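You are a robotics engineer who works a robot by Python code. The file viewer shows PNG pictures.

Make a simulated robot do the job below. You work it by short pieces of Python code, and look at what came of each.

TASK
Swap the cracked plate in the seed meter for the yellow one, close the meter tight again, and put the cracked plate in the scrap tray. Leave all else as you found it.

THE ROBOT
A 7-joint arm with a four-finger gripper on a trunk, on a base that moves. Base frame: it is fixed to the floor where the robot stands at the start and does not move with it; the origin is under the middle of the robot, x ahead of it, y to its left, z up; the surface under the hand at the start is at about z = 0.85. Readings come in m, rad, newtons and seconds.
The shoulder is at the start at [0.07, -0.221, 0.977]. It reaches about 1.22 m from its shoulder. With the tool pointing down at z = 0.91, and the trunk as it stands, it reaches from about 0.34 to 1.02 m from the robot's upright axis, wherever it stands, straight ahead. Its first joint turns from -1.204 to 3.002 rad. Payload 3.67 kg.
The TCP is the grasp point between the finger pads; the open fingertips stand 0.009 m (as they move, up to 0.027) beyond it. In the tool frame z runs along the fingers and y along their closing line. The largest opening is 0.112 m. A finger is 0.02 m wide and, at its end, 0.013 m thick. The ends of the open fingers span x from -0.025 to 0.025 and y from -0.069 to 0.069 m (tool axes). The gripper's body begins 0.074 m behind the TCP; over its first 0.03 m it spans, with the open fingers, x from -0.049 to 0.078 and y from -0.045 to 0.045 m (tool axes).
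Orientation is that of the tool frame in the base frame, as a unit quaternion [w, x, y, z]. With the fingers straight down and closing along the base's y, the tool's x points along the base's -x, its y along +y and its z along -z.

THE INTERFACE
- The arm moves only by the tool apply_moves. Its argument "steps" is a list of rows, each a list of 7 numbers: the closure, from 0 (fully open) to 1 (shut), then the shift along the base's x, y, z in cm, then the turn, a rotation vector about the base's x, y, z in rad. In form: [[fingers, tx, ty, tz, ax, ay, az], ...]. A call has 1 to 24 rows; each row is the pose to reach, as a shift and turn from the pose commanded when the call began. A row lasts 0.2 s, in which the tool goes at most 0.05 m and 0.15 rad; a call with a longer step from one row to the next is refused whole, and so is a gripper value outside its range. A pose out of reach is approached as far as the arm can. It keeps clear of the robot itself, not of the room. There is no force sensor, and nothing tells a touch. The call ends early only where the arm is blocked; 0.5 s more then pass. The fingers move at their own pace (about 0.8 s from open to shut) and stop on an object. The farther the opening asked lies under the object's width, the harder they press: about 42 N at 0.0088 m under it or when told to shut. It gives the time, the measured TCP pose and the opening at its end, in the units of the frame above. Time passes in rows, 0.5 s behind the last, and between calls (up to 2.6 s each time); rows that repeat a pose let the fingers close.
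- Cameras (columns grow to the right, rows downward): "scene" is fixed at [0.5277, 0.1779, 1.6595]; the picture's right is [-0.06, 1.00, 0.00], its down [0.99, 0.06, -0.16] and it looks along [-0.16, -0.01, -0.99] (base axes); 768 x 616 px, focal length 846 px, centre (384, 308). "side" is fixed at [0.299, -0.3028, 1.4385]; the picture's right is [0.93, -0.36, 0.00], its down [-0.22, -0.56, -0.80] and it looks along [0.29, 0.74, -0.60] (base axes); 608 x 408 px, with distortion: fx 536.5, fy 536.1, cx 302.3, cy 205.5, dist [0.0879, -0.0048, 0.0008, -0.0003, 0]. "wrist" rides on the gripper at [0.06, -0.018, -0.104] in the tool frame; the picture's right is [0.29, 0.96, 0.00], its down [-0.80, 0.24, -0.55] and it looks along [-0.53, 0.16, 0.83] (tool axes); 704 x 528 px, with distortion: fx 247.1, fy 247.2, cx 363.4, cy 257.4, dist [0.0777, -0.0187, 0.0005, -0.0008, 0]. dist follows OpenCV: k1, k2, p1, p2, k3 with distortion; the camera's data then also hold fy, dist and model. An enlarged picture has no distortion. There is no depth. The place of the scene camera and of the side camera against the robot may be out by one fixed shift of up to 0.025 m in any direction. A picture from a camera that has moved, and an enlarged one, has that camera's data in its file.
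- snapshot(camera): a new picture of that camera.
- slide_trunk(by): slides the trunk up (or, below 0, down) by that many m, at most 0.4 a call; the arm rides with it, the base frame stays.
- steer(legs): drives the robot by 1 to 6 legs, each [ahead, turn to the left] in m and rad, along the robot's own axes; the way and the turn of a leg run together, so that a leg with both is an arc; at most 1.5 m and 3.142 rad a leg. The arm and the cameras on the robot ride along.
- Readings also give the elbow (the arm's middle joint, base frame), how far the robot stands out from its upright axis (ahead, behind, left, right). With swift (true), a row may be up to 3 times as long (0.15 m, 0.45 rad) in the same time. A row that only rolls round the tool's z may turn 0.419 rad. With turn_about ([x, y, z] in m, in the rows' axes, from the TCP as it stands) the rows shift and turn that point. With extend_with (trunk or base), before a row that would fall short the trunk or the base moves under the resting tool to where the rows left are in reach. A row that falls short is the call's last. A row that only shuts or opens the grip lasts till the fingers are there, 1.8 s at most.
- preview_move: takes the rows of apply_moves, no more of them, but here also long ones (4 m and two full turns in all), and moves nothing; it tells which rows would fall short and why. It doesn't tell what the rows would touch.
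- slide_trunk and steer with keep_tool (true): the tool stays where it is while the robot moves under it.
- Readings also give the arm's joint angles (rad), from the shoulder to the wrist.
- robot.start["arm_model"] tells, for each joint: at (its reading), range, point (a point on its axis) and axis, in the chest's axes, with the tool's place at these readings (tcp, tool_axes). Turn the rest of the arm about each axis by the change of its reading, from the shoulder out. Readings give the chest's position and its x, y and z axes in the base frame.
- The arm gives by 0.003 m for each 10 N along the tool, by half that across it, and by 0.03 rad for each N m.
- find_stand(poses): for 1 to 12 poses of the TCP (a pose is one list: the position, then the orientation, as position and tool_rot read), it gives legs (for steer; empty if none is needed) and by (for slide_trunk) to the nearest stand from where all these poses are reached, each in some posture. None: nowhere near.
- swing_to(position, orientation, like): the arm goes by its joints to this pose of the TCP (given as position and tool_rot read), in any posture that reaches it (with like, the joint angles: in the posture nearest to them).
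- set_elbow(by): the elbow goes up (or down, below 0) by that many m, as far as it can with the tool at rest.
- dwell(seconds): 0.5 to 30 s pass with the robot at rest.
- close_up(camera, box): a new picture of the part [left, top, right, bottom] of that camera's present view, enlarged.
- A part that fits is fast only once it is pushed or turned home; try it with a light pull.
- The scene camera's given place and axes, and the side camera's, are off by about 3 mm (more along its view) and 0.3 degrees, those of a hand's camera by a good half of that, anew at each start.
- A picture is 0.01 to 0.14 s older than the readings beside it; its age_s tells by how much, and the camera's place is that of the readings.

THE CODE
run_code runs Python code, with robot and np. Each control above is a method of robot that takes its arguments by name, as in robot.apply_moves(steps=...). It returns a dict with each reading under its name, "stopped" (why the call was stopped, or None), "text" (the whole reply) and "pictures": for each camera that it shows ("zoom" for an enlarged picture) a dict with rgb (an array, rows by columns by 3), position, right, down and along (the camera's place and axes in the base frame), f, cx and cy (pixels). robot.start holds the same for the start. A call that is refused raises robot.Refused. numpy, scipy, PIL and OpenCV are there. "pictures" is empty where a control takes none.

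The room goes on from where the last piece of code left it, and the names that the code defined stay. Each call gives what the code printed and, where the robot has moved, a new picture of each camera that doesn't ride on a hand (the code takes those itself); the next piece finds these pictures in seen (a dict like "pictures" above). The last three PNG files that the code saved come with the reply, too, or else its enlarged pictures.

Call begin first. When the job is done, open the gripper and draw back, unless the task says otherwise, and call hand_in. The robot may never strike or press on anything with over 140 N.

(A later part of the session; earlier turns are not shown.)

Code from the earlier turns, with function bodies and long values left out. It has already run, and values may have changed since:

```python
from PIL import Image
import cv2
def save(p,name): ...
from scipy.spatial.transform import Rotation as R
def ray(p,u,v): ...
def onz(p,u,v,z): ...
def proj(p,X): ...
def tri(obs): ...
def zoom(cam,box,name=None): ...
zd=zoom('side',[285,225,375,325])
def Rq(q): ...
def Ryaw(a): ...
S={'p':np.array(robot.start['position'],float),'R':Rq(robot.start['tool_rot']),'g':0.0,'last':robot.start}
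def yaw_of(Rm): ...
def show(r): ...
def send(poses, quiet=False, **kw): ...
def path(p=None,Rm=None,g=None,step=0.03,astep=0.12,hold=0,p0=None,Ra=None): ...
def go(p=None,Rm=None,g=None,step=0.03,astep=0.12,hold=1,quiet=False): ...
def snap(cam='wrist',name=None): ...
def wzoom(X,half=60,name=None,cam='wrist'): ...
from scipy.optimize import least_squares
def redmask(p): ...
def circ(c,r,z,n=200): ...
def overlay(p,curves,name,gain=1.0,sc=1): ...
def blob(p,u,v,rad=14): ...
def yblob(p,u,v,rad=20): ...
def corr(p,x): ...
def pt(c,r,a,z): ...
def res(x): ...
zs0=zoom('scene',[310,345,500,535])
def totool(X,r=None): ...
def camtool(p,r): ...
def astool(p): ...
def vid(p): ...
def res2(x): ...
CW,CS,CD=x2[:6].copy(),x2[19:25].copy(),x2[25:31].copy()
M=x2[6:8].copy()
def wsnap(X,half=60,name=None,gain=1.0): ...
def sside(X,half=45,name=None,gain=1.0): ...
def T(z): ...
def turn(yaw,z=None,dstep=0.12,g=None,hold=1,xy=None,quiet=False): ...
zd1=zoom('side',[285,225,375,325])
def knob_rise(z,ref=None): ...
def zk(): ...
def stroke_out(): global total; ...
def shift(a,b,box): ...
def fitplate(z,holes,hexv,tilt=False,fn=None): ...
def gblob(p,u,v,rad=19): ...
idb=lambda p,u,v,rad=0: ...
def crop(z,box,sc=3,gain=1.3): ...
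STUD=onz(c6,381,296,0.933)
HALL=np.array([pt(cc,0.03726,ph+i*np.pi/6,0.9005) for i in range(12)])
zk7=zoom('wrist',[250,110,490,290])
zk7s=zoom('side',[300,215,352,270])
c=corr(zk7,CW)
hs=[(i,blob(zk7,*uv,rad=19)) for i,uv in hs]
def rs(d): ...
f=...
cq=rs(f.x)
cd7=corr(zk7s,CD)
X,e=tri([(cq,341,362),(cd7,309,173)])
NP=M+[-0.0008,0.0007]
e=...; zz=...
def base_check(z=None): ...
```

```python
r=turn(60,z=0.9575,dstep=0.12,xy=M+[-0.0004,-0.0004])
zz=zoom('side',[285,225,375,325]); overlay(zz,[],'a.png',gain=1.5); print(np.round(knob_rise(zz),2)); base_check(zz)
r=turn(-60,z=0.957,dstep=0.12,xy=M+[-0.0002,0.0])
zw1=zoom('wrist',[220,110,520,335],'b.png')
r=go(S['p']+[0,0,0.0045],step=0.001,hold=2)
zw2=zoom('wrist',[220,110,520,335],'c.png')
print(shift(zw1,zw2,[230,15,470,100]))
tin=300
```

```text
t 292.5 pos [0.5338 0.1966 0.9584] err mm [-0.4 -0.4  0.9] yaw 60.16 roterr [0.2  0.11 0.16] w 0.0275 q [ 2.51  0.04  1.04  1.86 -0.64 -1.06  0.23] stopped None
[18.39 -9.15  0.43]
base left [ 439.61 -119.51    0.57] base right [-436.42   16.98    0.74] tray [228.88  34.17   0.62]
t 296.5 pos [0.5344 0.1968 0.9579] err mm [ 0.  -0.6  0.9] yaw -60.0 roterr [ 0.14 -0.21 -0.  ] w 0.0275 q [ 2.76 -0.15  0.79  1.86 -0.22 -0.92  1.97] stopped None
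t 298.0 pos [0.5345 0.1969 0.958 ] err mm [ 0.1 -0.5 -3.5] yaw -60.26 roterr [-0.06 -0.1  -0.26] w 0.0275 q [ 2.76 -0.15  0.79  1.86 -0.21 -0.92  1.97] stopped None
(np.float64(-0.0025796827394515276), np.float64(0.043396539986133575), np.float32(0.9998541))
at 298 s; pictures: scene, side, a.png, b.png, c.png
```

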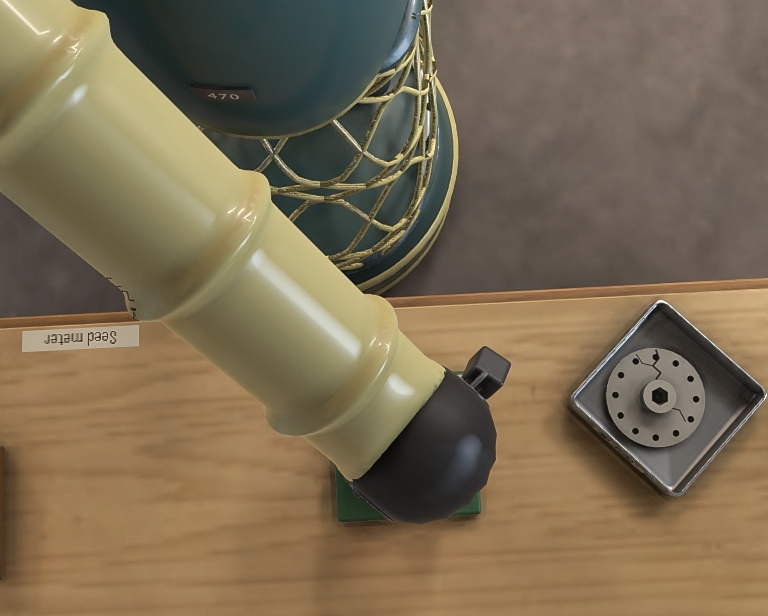

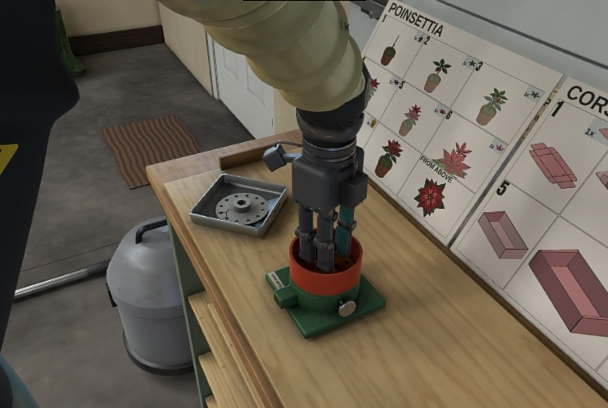

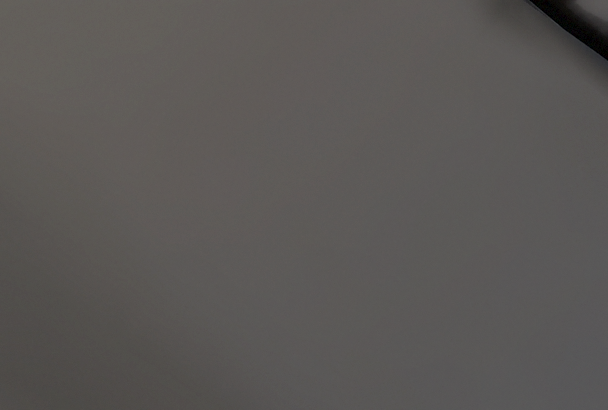

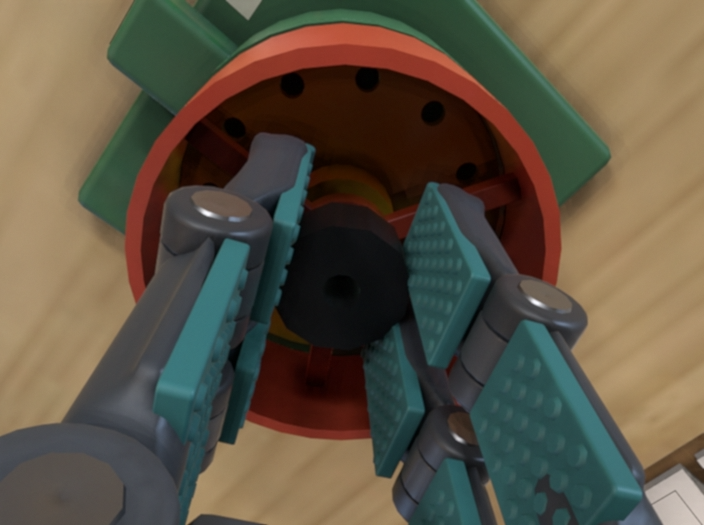

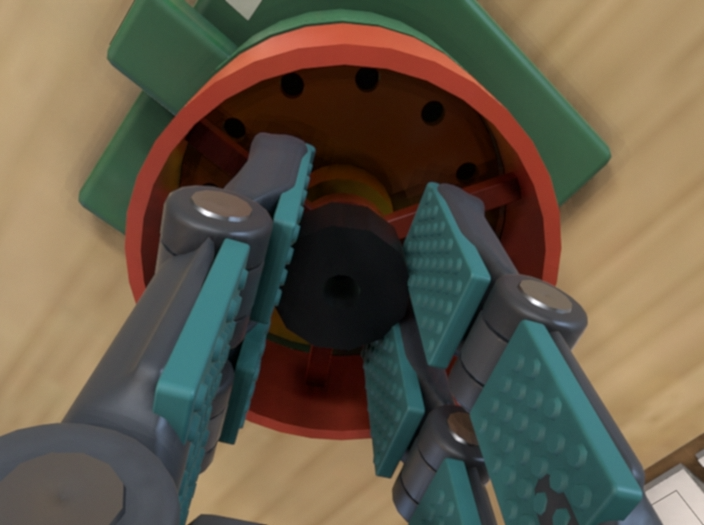

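```python
def back_and_measure(z):
    go([M[0],M[1],z],step=0.002,hold=0,quiet=True)
    go(g=0.62,hold=1,quiet=True)
    turn(240,dstep=0.35,quiet=True,hold=2)
    zz=zoom('side',[285,225,375,325]); k=knob_rise(zz); print('turned in',tin,'rise',np.round(k,2)); base_check(zz); overlay(zz,[],'a.png',gain=1.5)
    return k[0]
h=back_and_measure(0.958)
for i in range(3):
    if h<1.5: break
    go([M[0],M[1],0.9545+h/1000],step=0.002,hold=0,quiet=True)
    go(g=1.0,hold=2,quiet=True)
    r=turn(-60,z=0.9545+(h-1.04)/1000,dstep=0.14); tin+=300
    h=back_and_measure(S['p'][2])
```

```text
turned in 300 rise [ 3.51 -0.24  0.98]
base left [-1.14  1.48  0.99] base right [-0.25 -0.64  1.  ] tray [1.25 0.16 0.97]
t 313.4 pos [0.5352 0.196  0.957 ] err mm [ 0.6 -1.4  0. ] yaw -59.85 roterr [0.21 0.14 0.16] w 0.0279 q [ 2.74 -0.13  0.81  1.86 -0.25 -0.92  1.99] stopped None
turned in 600 rise [ 2.52 -0.14  0.97]
base left [-0.98  1.33  1.  ] base right [-0.2 -0.8  1. ] tray [1.24 0.16 0.97]
t 328.7 pos [0.5346 0.1976 0.9559] err mm [ 0.   0.2 -0.1] yaw -60.0 roterr [-0.26  0.02 -0.  ] w 0.0296 q [ 2.73 -0.12  0.82  1.86 -0.28 -0.93  2.02] stopped None
turned in 900 rise [ 1.52 -0.18  0.97]
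base left [-0.96  1.21  1.  ] base right [-0.28 -0.96  1.  ] tray [1.18 0.12 0.97]
t 344.2 pos [0.5349 0.1967 0.9549] err mm [ 0.3 -0.7 -0.1] yaw -59.9 roterr [-0.1   0.06  0.1 ] w 0.0283 q [ 2.72 -0.11  0.83  1.86 -0.29 -0.93  2.04] stopped None
turned in 1200 rise [ 0.45 -0.25  0.98]
base left [-0.86  1.16  1.  ] base right [-0.18 -0.8   1.  ] tray [1.22 0.14 0.97]
at 349 s; pictures: scene, side, a.png
```

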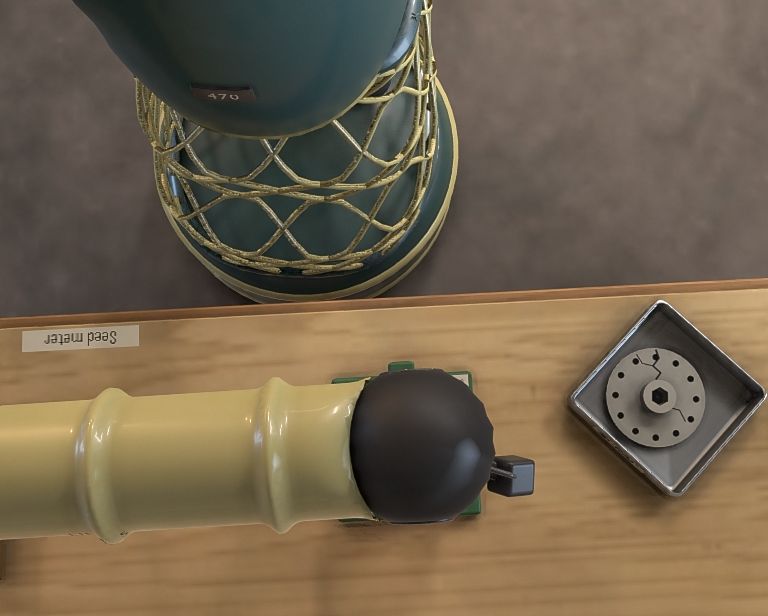

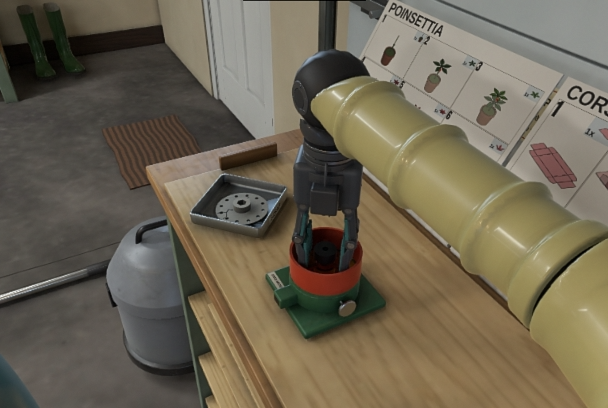

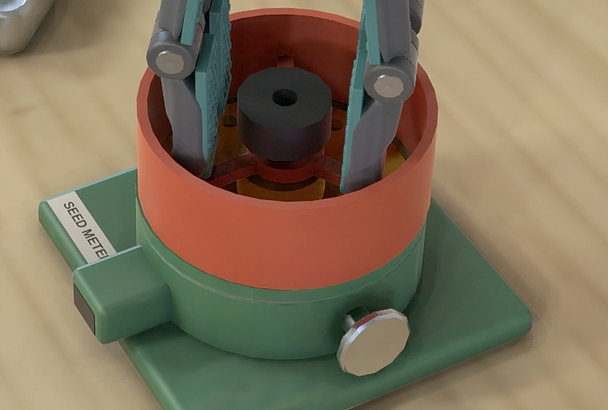

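```python
def green(p):
    a=p['rgb'].astype(np.float32)+3; return np.clip((a[...,1]/a[...,0]-0.85)/0.35,0,1).astype(np.float32)
def wood(p):
    a=p['rgb'].astype(np.float32)+3; return ((a[...,0]>a[...,1]*1.05)&(a[...,1]>a[...,2]*1.1)&(a[...,0]<a[...,1]*1.6)).astype(np.float32)
rr_,aa_=np.meshgrid(np.arange(0.066,0.092,0.0005),np.radians(np.arange(0,360,0.2)))
G=np.stack([M[0]+rr_*np.cos(aa_),M[1]+rr_*np.sin(aa_),np.full(rr_.shape,0.869)],-1).reshape(-1,3)
def polar(p,img):
    uv=proj(p,G).astype(np.float32); return cv2.remap(img,uv[:,0].reshape(rr_.shape),uv[:,1].reshape(rr_.shape),cv2.INTER_LINEAR,borderValue=-1)
REFW=polar(corr(zs0,CS),wood(zs0))
def base_rot(name=None):
    z=corr(zoom('wrist',[200,40,520,280]),CW)
    if name: save(z,name)
    w=polar(z,wood(z)); cam=np.arctan2(z['position'][1]-M[1],z['position'][0]-M[0])
    ok=(w>=0)&(np.abs(np.angle(np.exp(1j*(aa_-cam))))<np.radians(62))
    ks=np.arange(-60,61); e=[np.abs(np.roll(REFW,k,0)-w)[ok&(np.roll(REFW,k,0)>=0)].mean() for k in ks]
    return round(ks[np.argmin(e)]*0.2,1),round(float(min(e)),3)
go([M[0],M[1],0.9548],step=0.002,hold=0,quiet=True)
go(g=1.0,hold=2)
b0=base_rot(); print(b0)
def lag(r): 
    y=np.degrees(yaw_of(Rq(r['tool_rot']))); return round((y-S['yaw']+180)%360-180,2)
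r=turn(165,z=0.9543,dstep=0.1,hold=2,quiet=True); print(165,lag(r),base_rot(),r['width'])
for y in range(150,-61,-15):
    r=turn(y,z=0.9538,dstep=0.06,hold=2,quiet=True); b=base_rot('a.png'); print(y,'lag',lag(r),'base',b,r['width'],r['position'])
    if abs(lag(r))>0.6 or b[0]<b0[0]-2 or r['stopped']: break
```

```text
t 350.9 pos [0.5348 0.1958 0.9546] err mm [ 0.2 -1.6 -0.2] yaw -120.25 roterr [ 0.26  0.02 -0.25] w 0.028 q [ 1.91  0.19  1.64  1.86 -1.21 -1.59 -2.5 ] stopped None
(np.float64(0.2), 0.052)
165 0.18 (np.float64(1.0), 0.038) 0.028
150 lag 0.2 base (np.float64(1.2), 0.031) 0.028 [0.5348, 0.1956, 0.9543]
135 lag 0.33 base (np.float64(1.4), 0.035) 0.028 [0.5348, 0.1955, 0.9542]
120 lag -0.0 base (np.float64(0.4), 0.033) 0.028 [0.5348, 0.1955, 0.9541]
105 lag -0.14 base (np.float64(0.8), 0.022) 0.028 [0.5347, 0.1955, 0.9541]
90 lag -0.16 base (np.float64(-0.2), 0.033) 0.028 [0.5345, 0.1963, 0.9527]
75 lag 0.05 base (np.float64(0.0), 0.021) 0.028 [0.5345, 0.1964, 0.9527]
60 lag 0.0 base (np.float64(0.6), 0.021) 0.028 [0.5344, 0.1964, 0.9526]
45 lag 0.18 base (np.float64(-0.2), 0.032) 0.028 [0.5344, 0.1964, 0.9526]
30 lag 0.02 base (np.float64(-0.6), 0.039) 0.028 [0.5344, 0.1964, 0.9526]
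15 lag 0.17 base (np.float64(0.4), 0.049) 0.028 [0.5344, 0.1964, 0.9525]
0 lag 0.23 base (np.float64(0.4), 0.098) 0.028 [0.5344, 0.1965, 0.9525]
-15 lag 0.18 base (np.float64(0.8), 0.111) 0.028 [0.5344, 0.1965, 0.9525]
-30 lag 0.68 base (np.float64(0.2), 0.093) 0.028 [0.5344, 0.1965, 0.9525]
at 374 s; pictures: scene, side, a.png
```

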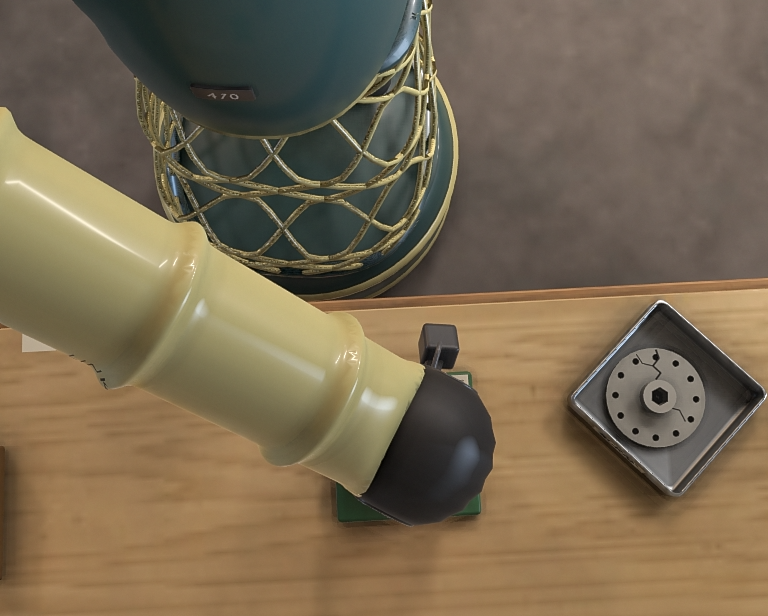

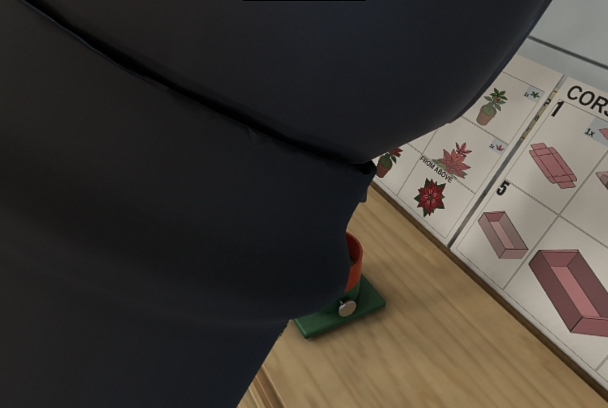

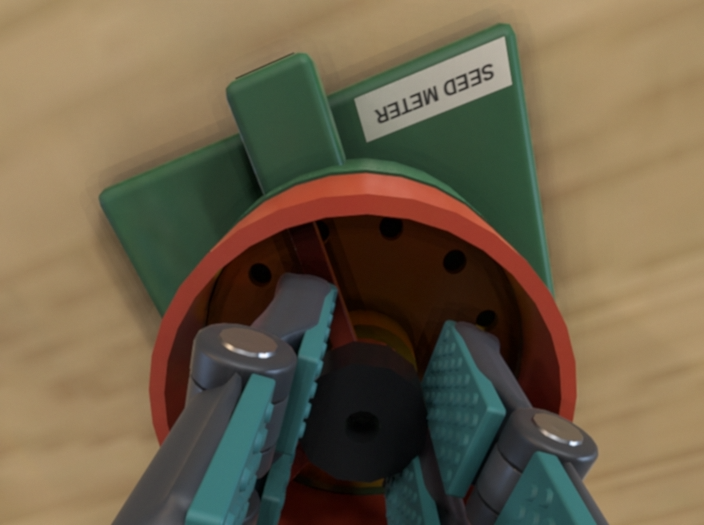

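```python
zb0=zoom('scene',[320,460,500,535]); ims=[]
def kn(): return crop(zoom('wrist',[310,180,420,290]),[0,0,704,704],1,gain=2.4)
k0=kn(); ims=[cv2.resize(k0,(400,400))]
for y in [-35,-40,-45,-50,-55]:
    r=turn(y,z=0.9525,dstep=0.03,hold=2,quiet=True); zb=zoom('scene',[320,460,500,535])
    H_,W_=zb['rgb'].shape[:2]
    a=shift(zb0,zb,[45,int(H_*0.6),150,int(H_*0.95)]); b=shift(zb0,zb,[W_-125,int(H_*0.55),W_-50,int(H_*0.9)])
    print(y,'lag',lag(r),'corners',np.round(a,2),np.round(b,2),r['width'],r['position'],r['stopped'])
    ims.append(cv2.resize(kn(),(400,400)))
    if abs(lag(r))>2.0 or abs(a[1]-b[1])>12 or r['stopped']: break
while len(ims)<6: ims.append(ims[0]*0)
Image.fromarray(np.vstack([np.hstack(ims[:3]),np.hstack(ims[3:6])])).save('a.png'); save(zb,'b.png')
```

```text
-35 lag 0.56 corners [ 0.17 -0.04  1.  ] [-0.07  0.03  1.  ] 0.028 [0.5345, 0.1965, 0.9525] None
-40 lag 0.48 corners [ 0.42 -0.12  1.  ] [-0.09  0.1   1.  ] 0.028 [0.5345, 0.1965, 0.9525] None
-45 lag 0.59 corners [ 0.72 -0.13  1.  ] [-0.17  0.15  1.  ] 0.028 [0.5345, 0.1965, 0.9525] None
-50 lag 0.71 corners [ 0.97 -0.21  0.99] [-0.25  0.19  1.  ] 0.028 [0.5345, 0.1965, 0.9524] None
-55 lag 0.84 corners [ 1.13 -0.26  0.99] [-0.27  0.26  1.  ] 0.028 [0.5345, 0.1966, 0.9524] None
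at 381 s; pictures: scene, side, a.png, b.png
```

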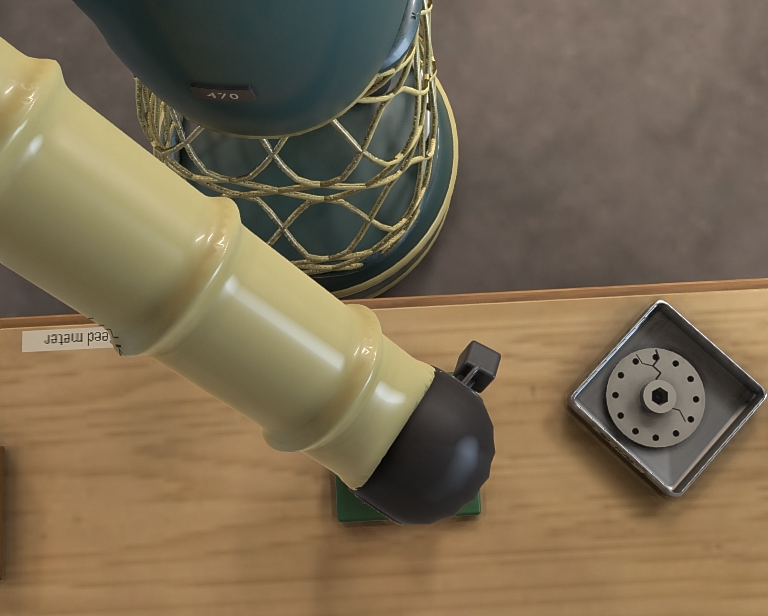

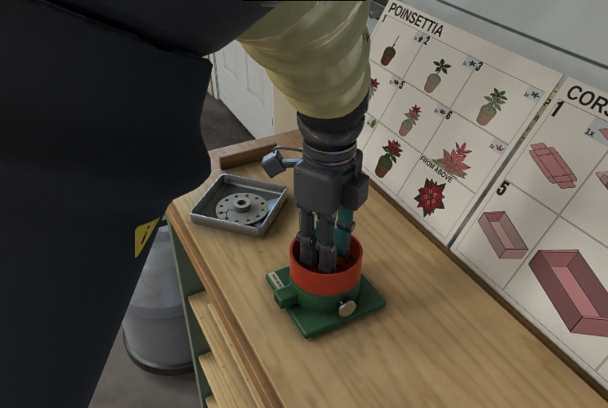

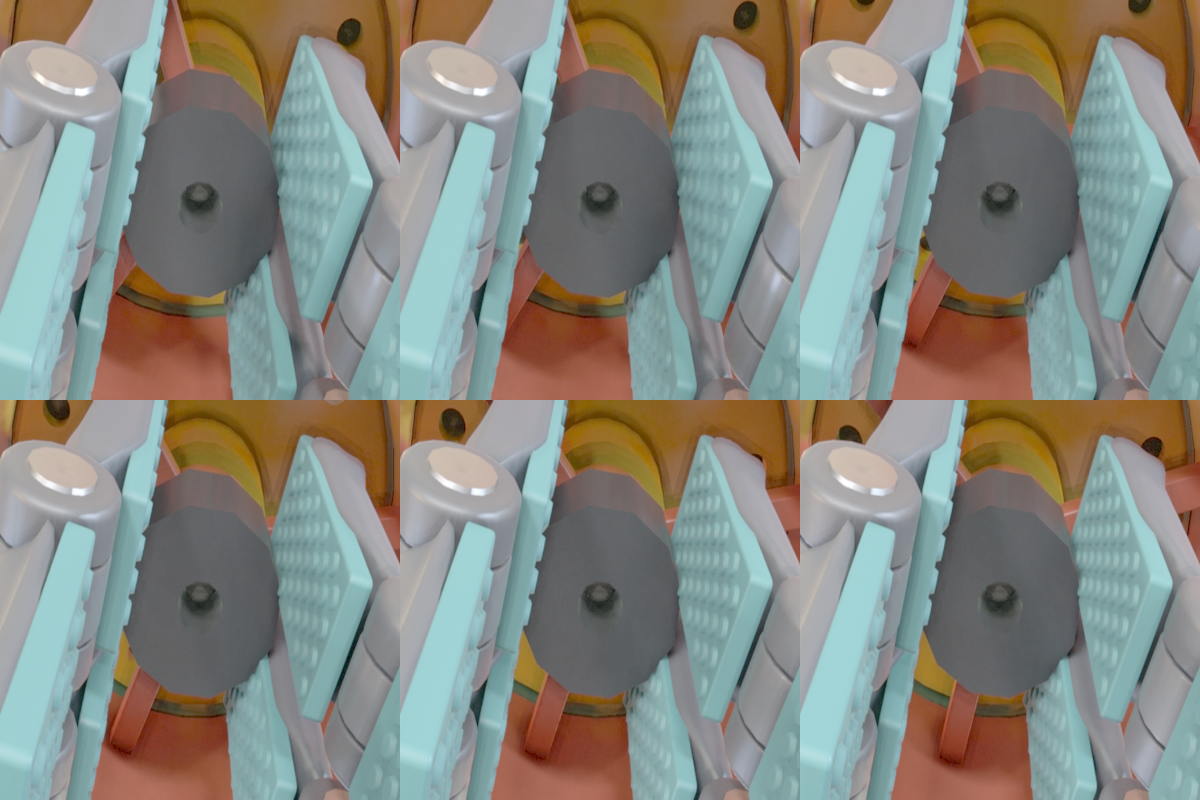

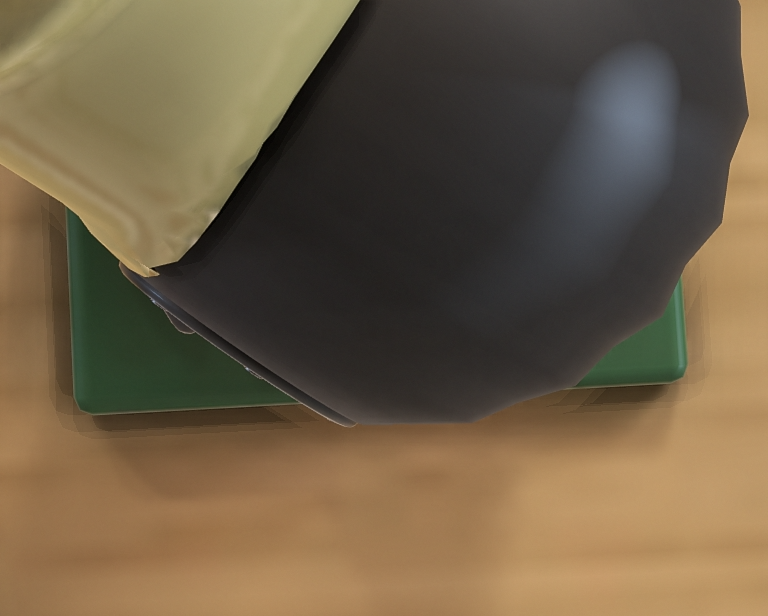

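```python
def kn(): return crop(zoom('wrist',[300,190,420,280]),[130,0,660,528],1,gain=2.4)
def tighten(ys,zc=0.9515,lim=1.9):
    ims=[cv2.resize(kn(),(400,400))]
    for y in ys:
        r=turn(y,z=zc,dstep=0.03,hold=2,quiet=True); zb=zoom('scene',[320,460,500,535])
        a=shift(zb0,zb,[50,380,110,430]); b=shift(zb0,zb,[650,350,710,400])
        print(y,'lag',lag(r),'corners',np.round(a,2),np.round(b,2),r['width'],r['position'],r['stopped'],r['joint angles'][6])
        ims.append(cv2.resize(kn(),(400,400)))
        if abs(lag(r))>lim or abs(a[1]-b[1])>10 or r['stopped']: break
    while len(ims)<6: ims.append(ims[0]*0)
    Image.fromarray(np.vstack([np.hstack(ims[:3]),np.hstack(ims[3:6])])).save('a.png'); save(zb,'b.png')
tighten([-60,-65,-70,-75,-80])
```

```text
-60 lag 0.67 corners [-0.35 -0.01  0.99] [-0.55  0.71  1.  ] 0.028 [0.5345, 0.1966, 0.9524] None 2.051
-65 lag 0.83 corners [-0.45  0.    0.99] [-0.61  0.81  1.  ] 0.028 [0.5345, 0.1966, 0.9524] None 2.107
-70 lag 0.94 corners [-0.46 -0.03  0.99] [-0.69  0.87  1.  ] 0.028 [0.5346, 0.1966, 0.9524] None 2.164
-75 lag 0.85 corners [-0.55 -0.23  0.99] [-0.75  0.93  1.  ] 0.028 [0.5346, 0.1965, 0.9524] None 2.227
-80 lag 0.87 corners [-0.64 -0.27  0.99] [-0.82  1.01  1.  ] 0.028 [0.5346, 0.1965, 0.9524] None 2.342
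at 386 s; pictures: scene, side, a.png, b.png
```

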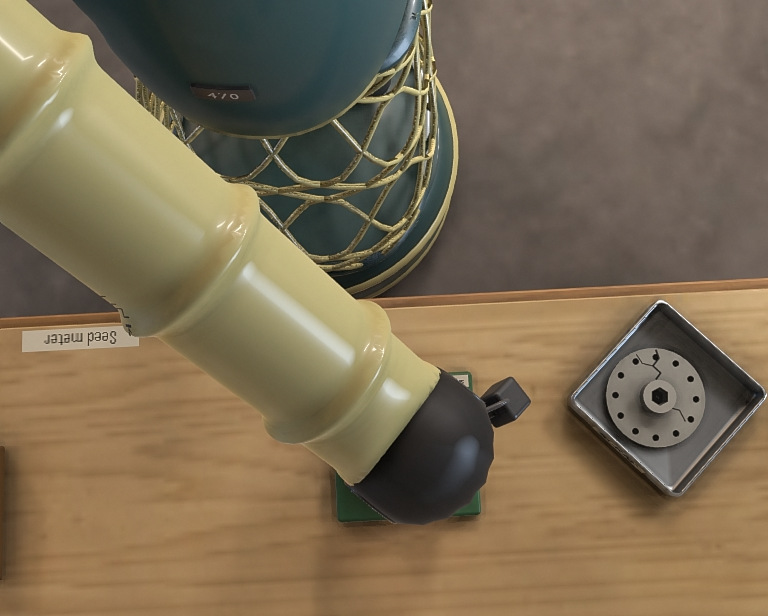

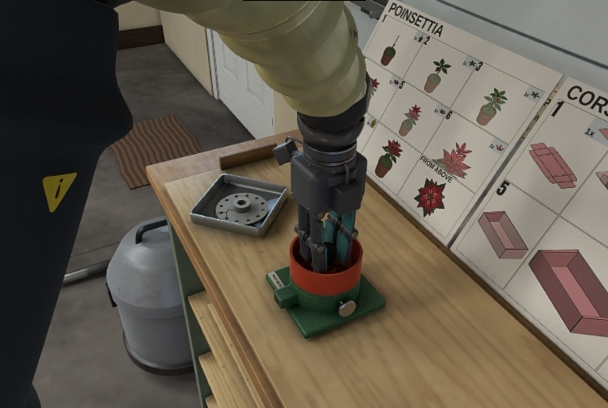

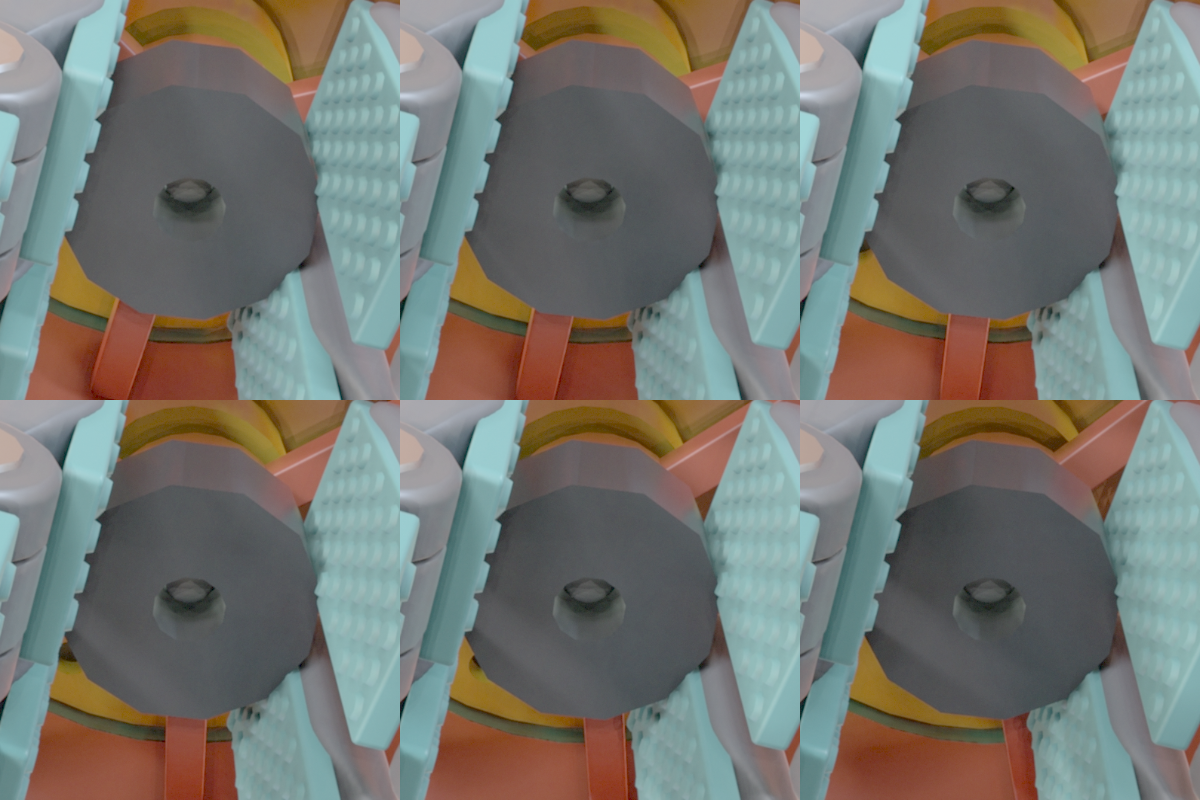

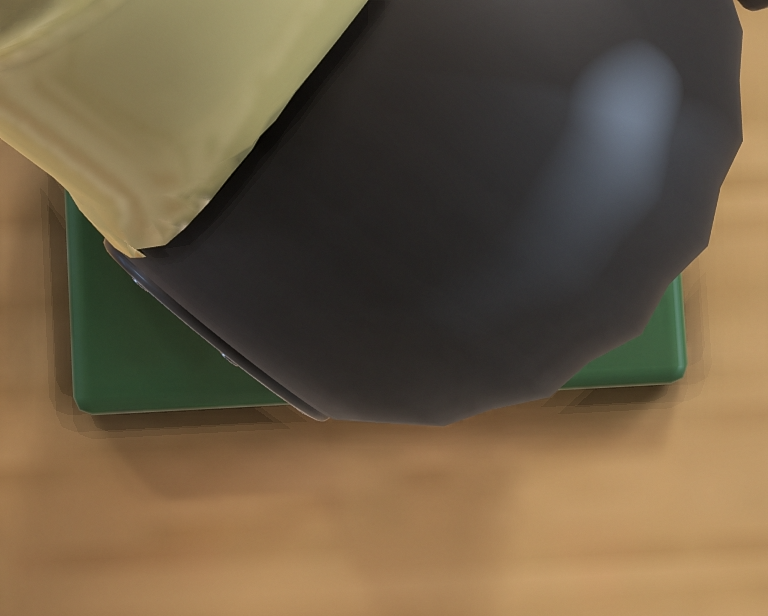

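```python
zq=corr(zoom('wrist',[220,110,520,335]),CW); overlay(zq,[HALL],'b.png',gain=1.8)
tin=1200+320
go(Rm=Ryaw(np.radians(-79.2)),hold=0,quiet=True); S['yaw']=-79.2
h=back_and_measure(0.953)
zq2=zoom('side',[305,235,350,270]); overlay(zq2,[],'c.png',gain=1.8,sc=2)
```

```text
turned in 1520 rise [-0.42  0.23  0.98]
base left [-0.13  0.96  1.  ] base right [ 0.12 -0.35  1.  ] tray [1.43 0.2  0.97]
at 392 s; pictures: scene, side, b.png, a.png, c.png
```

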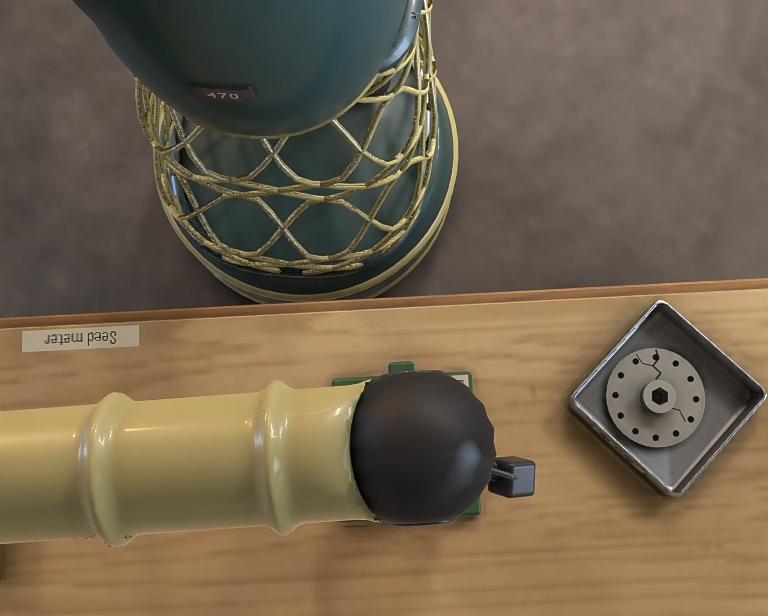

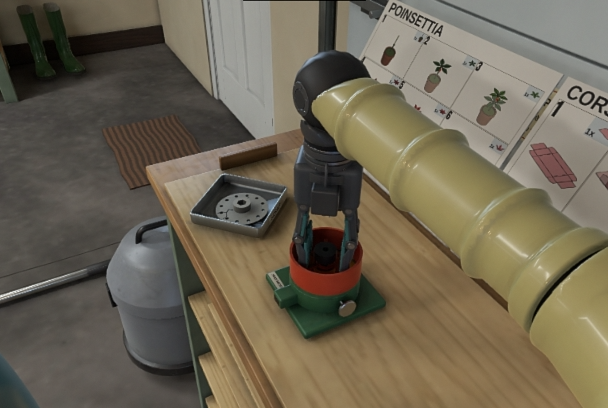

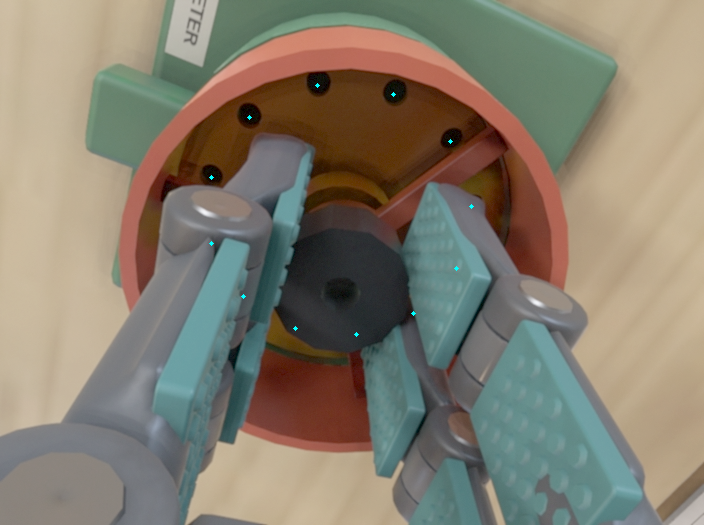

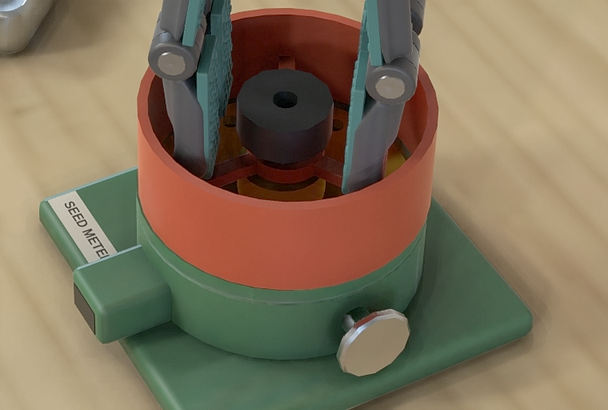

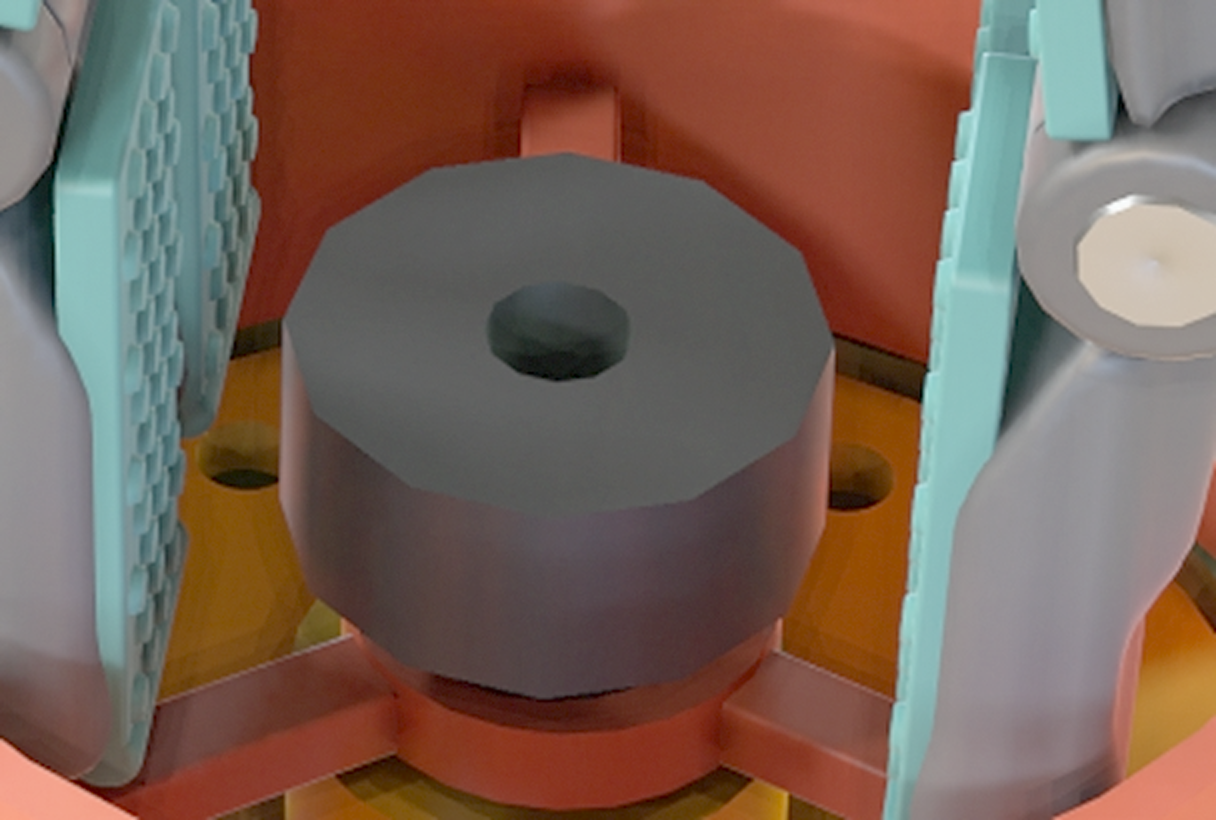

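```python
turn(222,z=0.9535,hold=1,quiet=True)
go(g=1.0,hold=2)
zc0=zoom('side',[255,255,395,345])
def base_side():
    z=zoom('side',[255,255,395,345]); 
    return z
save(zc0,'b.png')
ims=[cv2.resize(kn(),(400,400))]
for y in [217,212,207,202,197]:
    r=turn(y,z=0.952,dstep=0.03,hold=2,quiet=True); z=zoom('side',[285,225,375,325])
    a=shift(zd,z,[30,185,130,345]); b=shift(zd,z,[440,250,545,360])
    print(y,'lag',lag(r),'base',np.round(a,2),np.round(b,2),r['width'],r['position'],r['stopped'])
    ims.append(cv2.resize(kn(),(400,400)))
    if abs(lag(r))>1.7 or abs(a[1]-b[1])>10 or r['stopped']: break
while len(ims)<6: ims.append(ims[0]*0)
Image.fromarray(np.vstack([np.hstack(ims[:3]),np.hstack(ims[3:6])])).save('a.png'); save(z,'b.png')
```

```text
t 394.8 pos [0.5354 0.198  0.9535] err mm [0.8 0.6 0. ] yaw -138.16 roterr [ 0.11  0.04 -0.16] w 0.0297 q [ 1.91  0.19  1.63  1.86 -1.21 -1.59 -2.18] stopped None
217 lag 0.92 base [-0.18  0.98  1.  ] [ 0.08 -0.26  1.  ] 0.0297 [0.5354, 0.198, 0.9535] None
212 lag 0.99 base [-0.15  0.95  1.  ] [ 0.15 -0.25  1.  ] 0.0297 [0.5353, 0.198, 0.9535] None
207 lag 1.13 base [-0.11  0.89  1.  ] [ 0.2  -0.07  1.  ] 0.0297 [0.5353, 0.198, 0.9535] None
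202 lag 1.07 base [-0.08  0.84  1.  ] [0.21 0.05 1.  ] 0.0297 [0.5353, 0.198, 0.9535] None
197 lag 1.19 base [-0.05  0.79  1.  ] [0.28 0.29 1.  ] 0.0297 [0.5353, 0.198, 0.9535] None
at 400 s; pictures: scene, side, a.png, b.png
```

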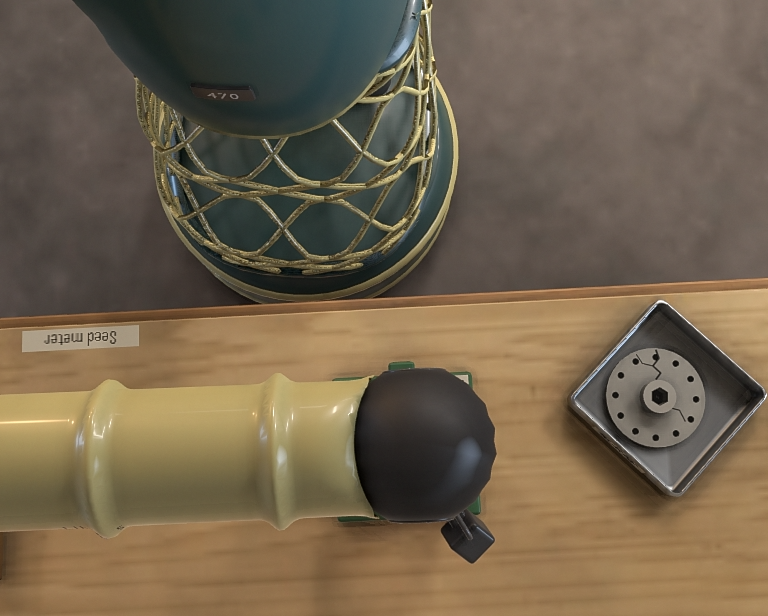

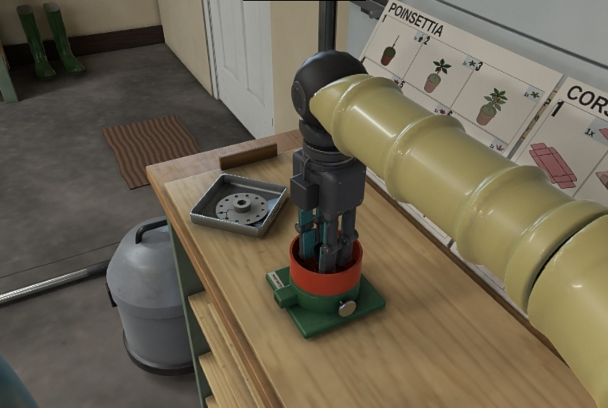

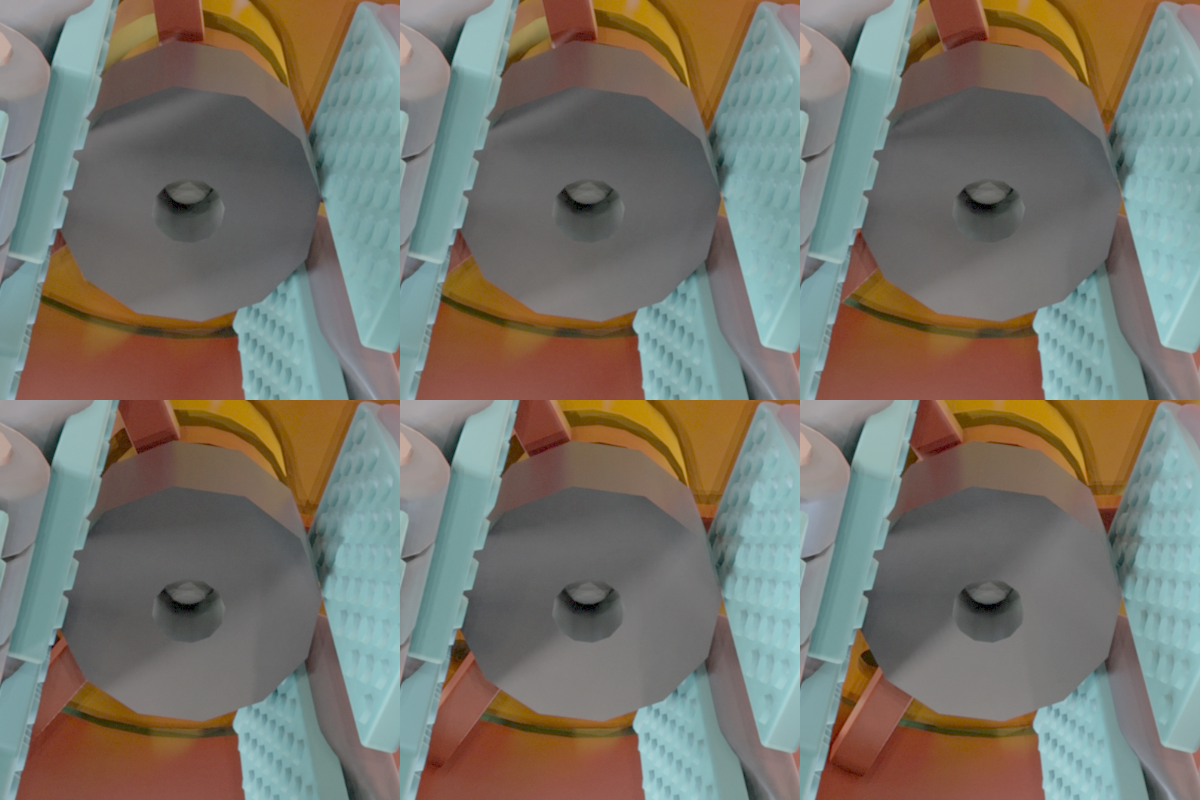

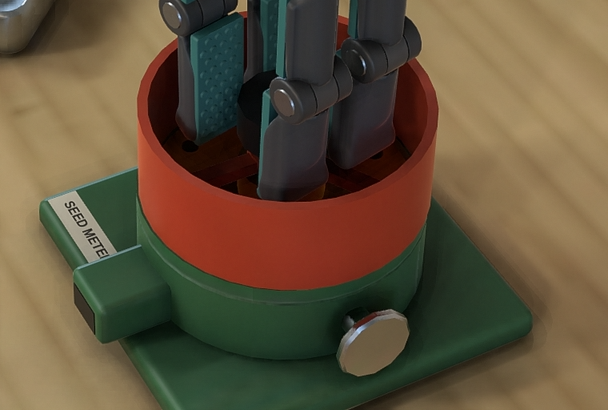

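```python
turn(198,z=0.9535,hold=1,quiet=True)
go(g=0.62,hold=2)
go([*M,0.99],step=0.008,hold=0,quiet=True); go([*M,1.08],hold=0,quiet=True)
turn(0,dstep=0.3,g=0.0,quiet=True)
go([0.629,0.092,1.1325],hold=1)
r=robot.set_elbow(by=0.15); S['last']=r; print(r['text'])
zE=zoom('side',[285,225,375,325]); print('knob',knob_rise(zE)); base_check(zE)
Image.fromarray(np.hstack([crop(zd,[0,0,608,410],1,1.5),crop(zE,[0,0,608,410],1,1.5)])).save('a.png')
zF=zoom('scene',[310,345,500,535]); Image.fromarray(np.hstack([crop(zs0,[100,0,700,616],1,1.3),crop(zF,[100,0,700,616],1,1.3)])).save('b.png')
zG=zoom('scene',[555,290,768,505],'c.png')
```

```text
t 401.8 pos [0.5359 0.1972 0.9528] err mm [ 1.3 -0.2 -0.7] yaw -161.94 roterr [-0.04  0.23  0.06] w 0.0426 q [ 1.96  0.19  1.58  1.86 -1.18 -1.54 -1.79] stopped None
t 409.3 pos [0.6295 0.0892 1.1315] err mm [ 0.5 -2.8 -1. ] yaw 0.11 roterr [0.23 0.11 0.11] w 0.1121 q [ 2.62  0.2   0.96  1.62 -0.54 -1.38  0.97] stopped None
t: 410.7
position: [0.6285, 0.0899, 1.1316]
tool_rot: [-0.001, -0.001, 1.0, 0.002]
width: 0.1121
joint angles: [2.887, -0.094, 0.529, 1.623, -0.045, -1.251, 0.546]
elbow: [0.2314, -0.1541, 1.4704]
out of reach, approached as far as the arm can: row 1
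trunk travel left (down, up): [-0.425, 0.415]
robot x, y, heading: [-0.0054, 0.0018, 0.0]
stands out: [0.692, 0.28, 0.3, 0.3]
chest position: [0.0004, -0.0004, 0.9786]
chest axes: [[1.0, -0.0001, 0.0002], [0.0001, 1.0, -0.0006], [-0.0002, 0.0006, 1.0]]
knob (np.float64(-0.5206280700394459), np.float64(-0.10282371193170547), np.float32(0.9980863))
base left [-0.04  0.78  1.  ] base right [0.22 0.92 1.  ] tray [ 1.61 -0.12  0.97]
at 411 s; pictures: scene, side, a.png, b.png, c.png
```

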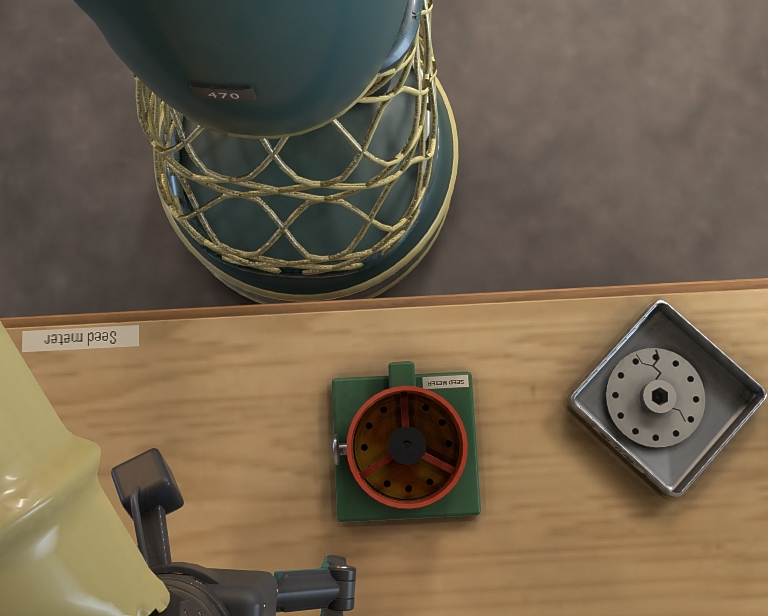

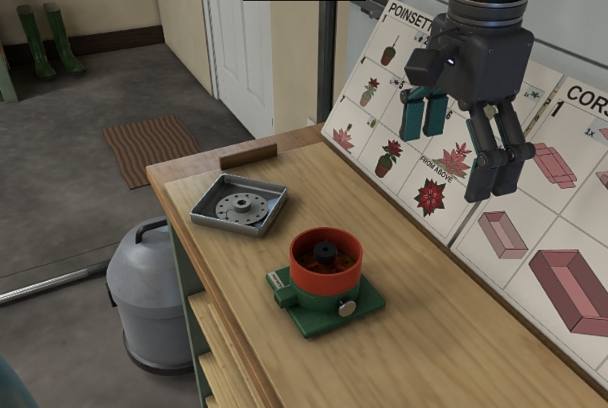

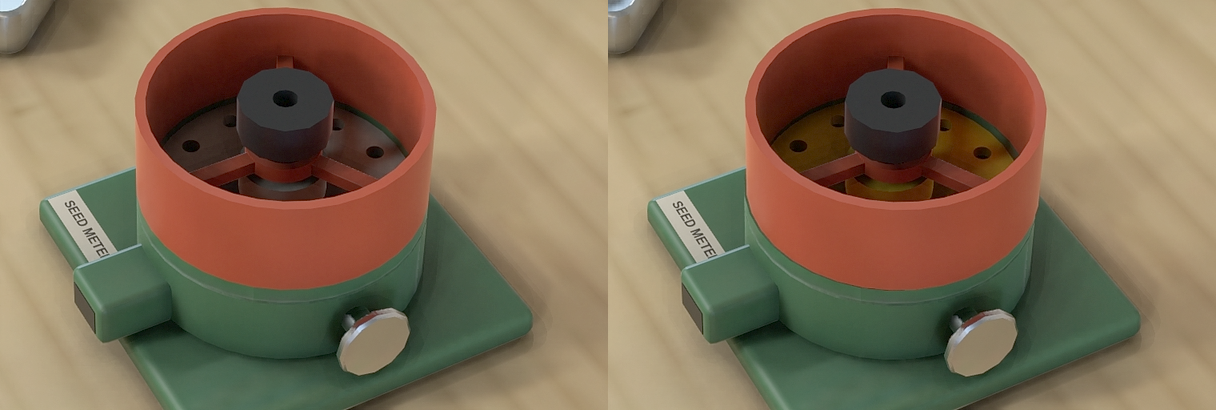

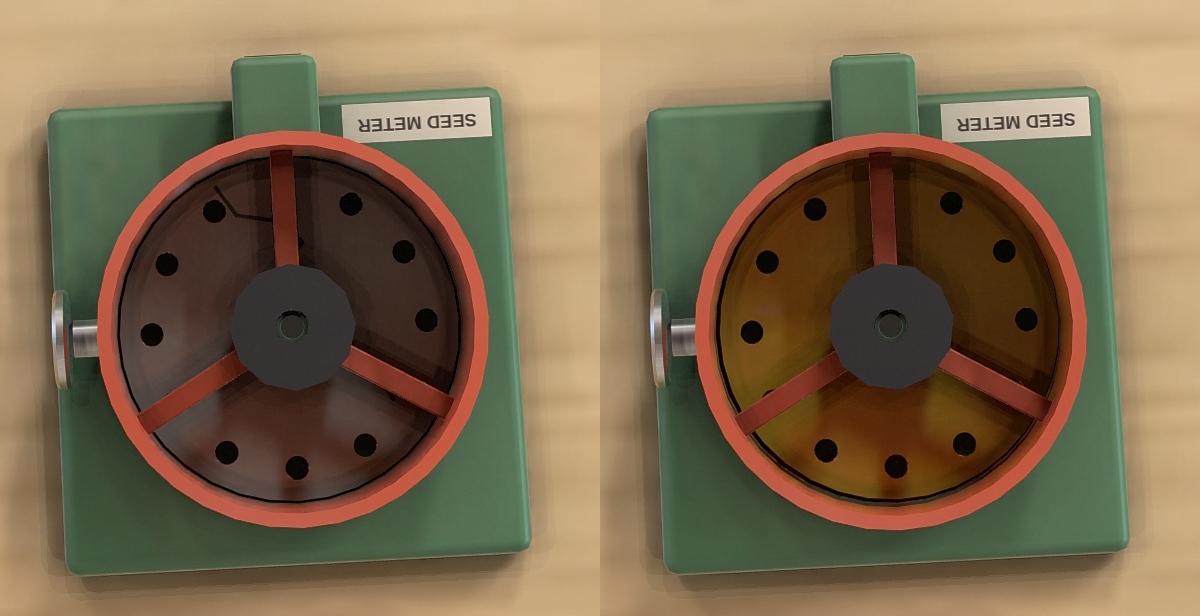

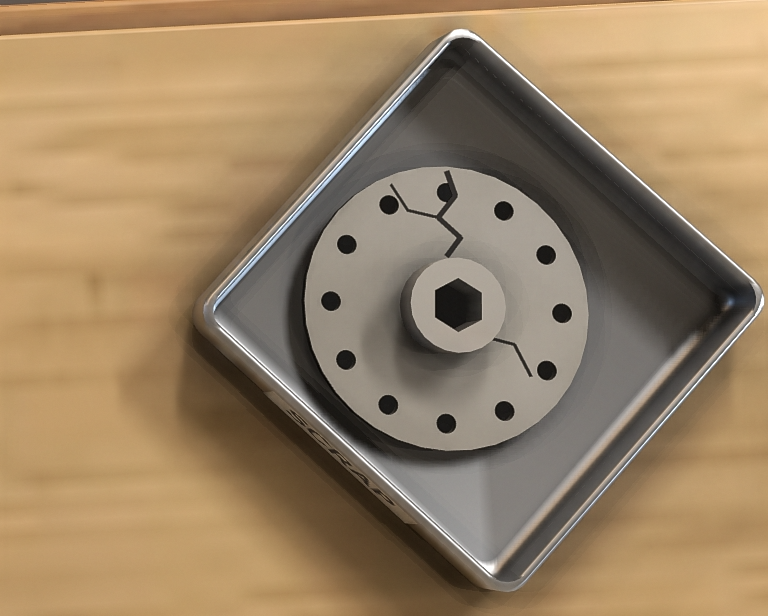

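Request:
hand_in()

```text
Handed in.
```

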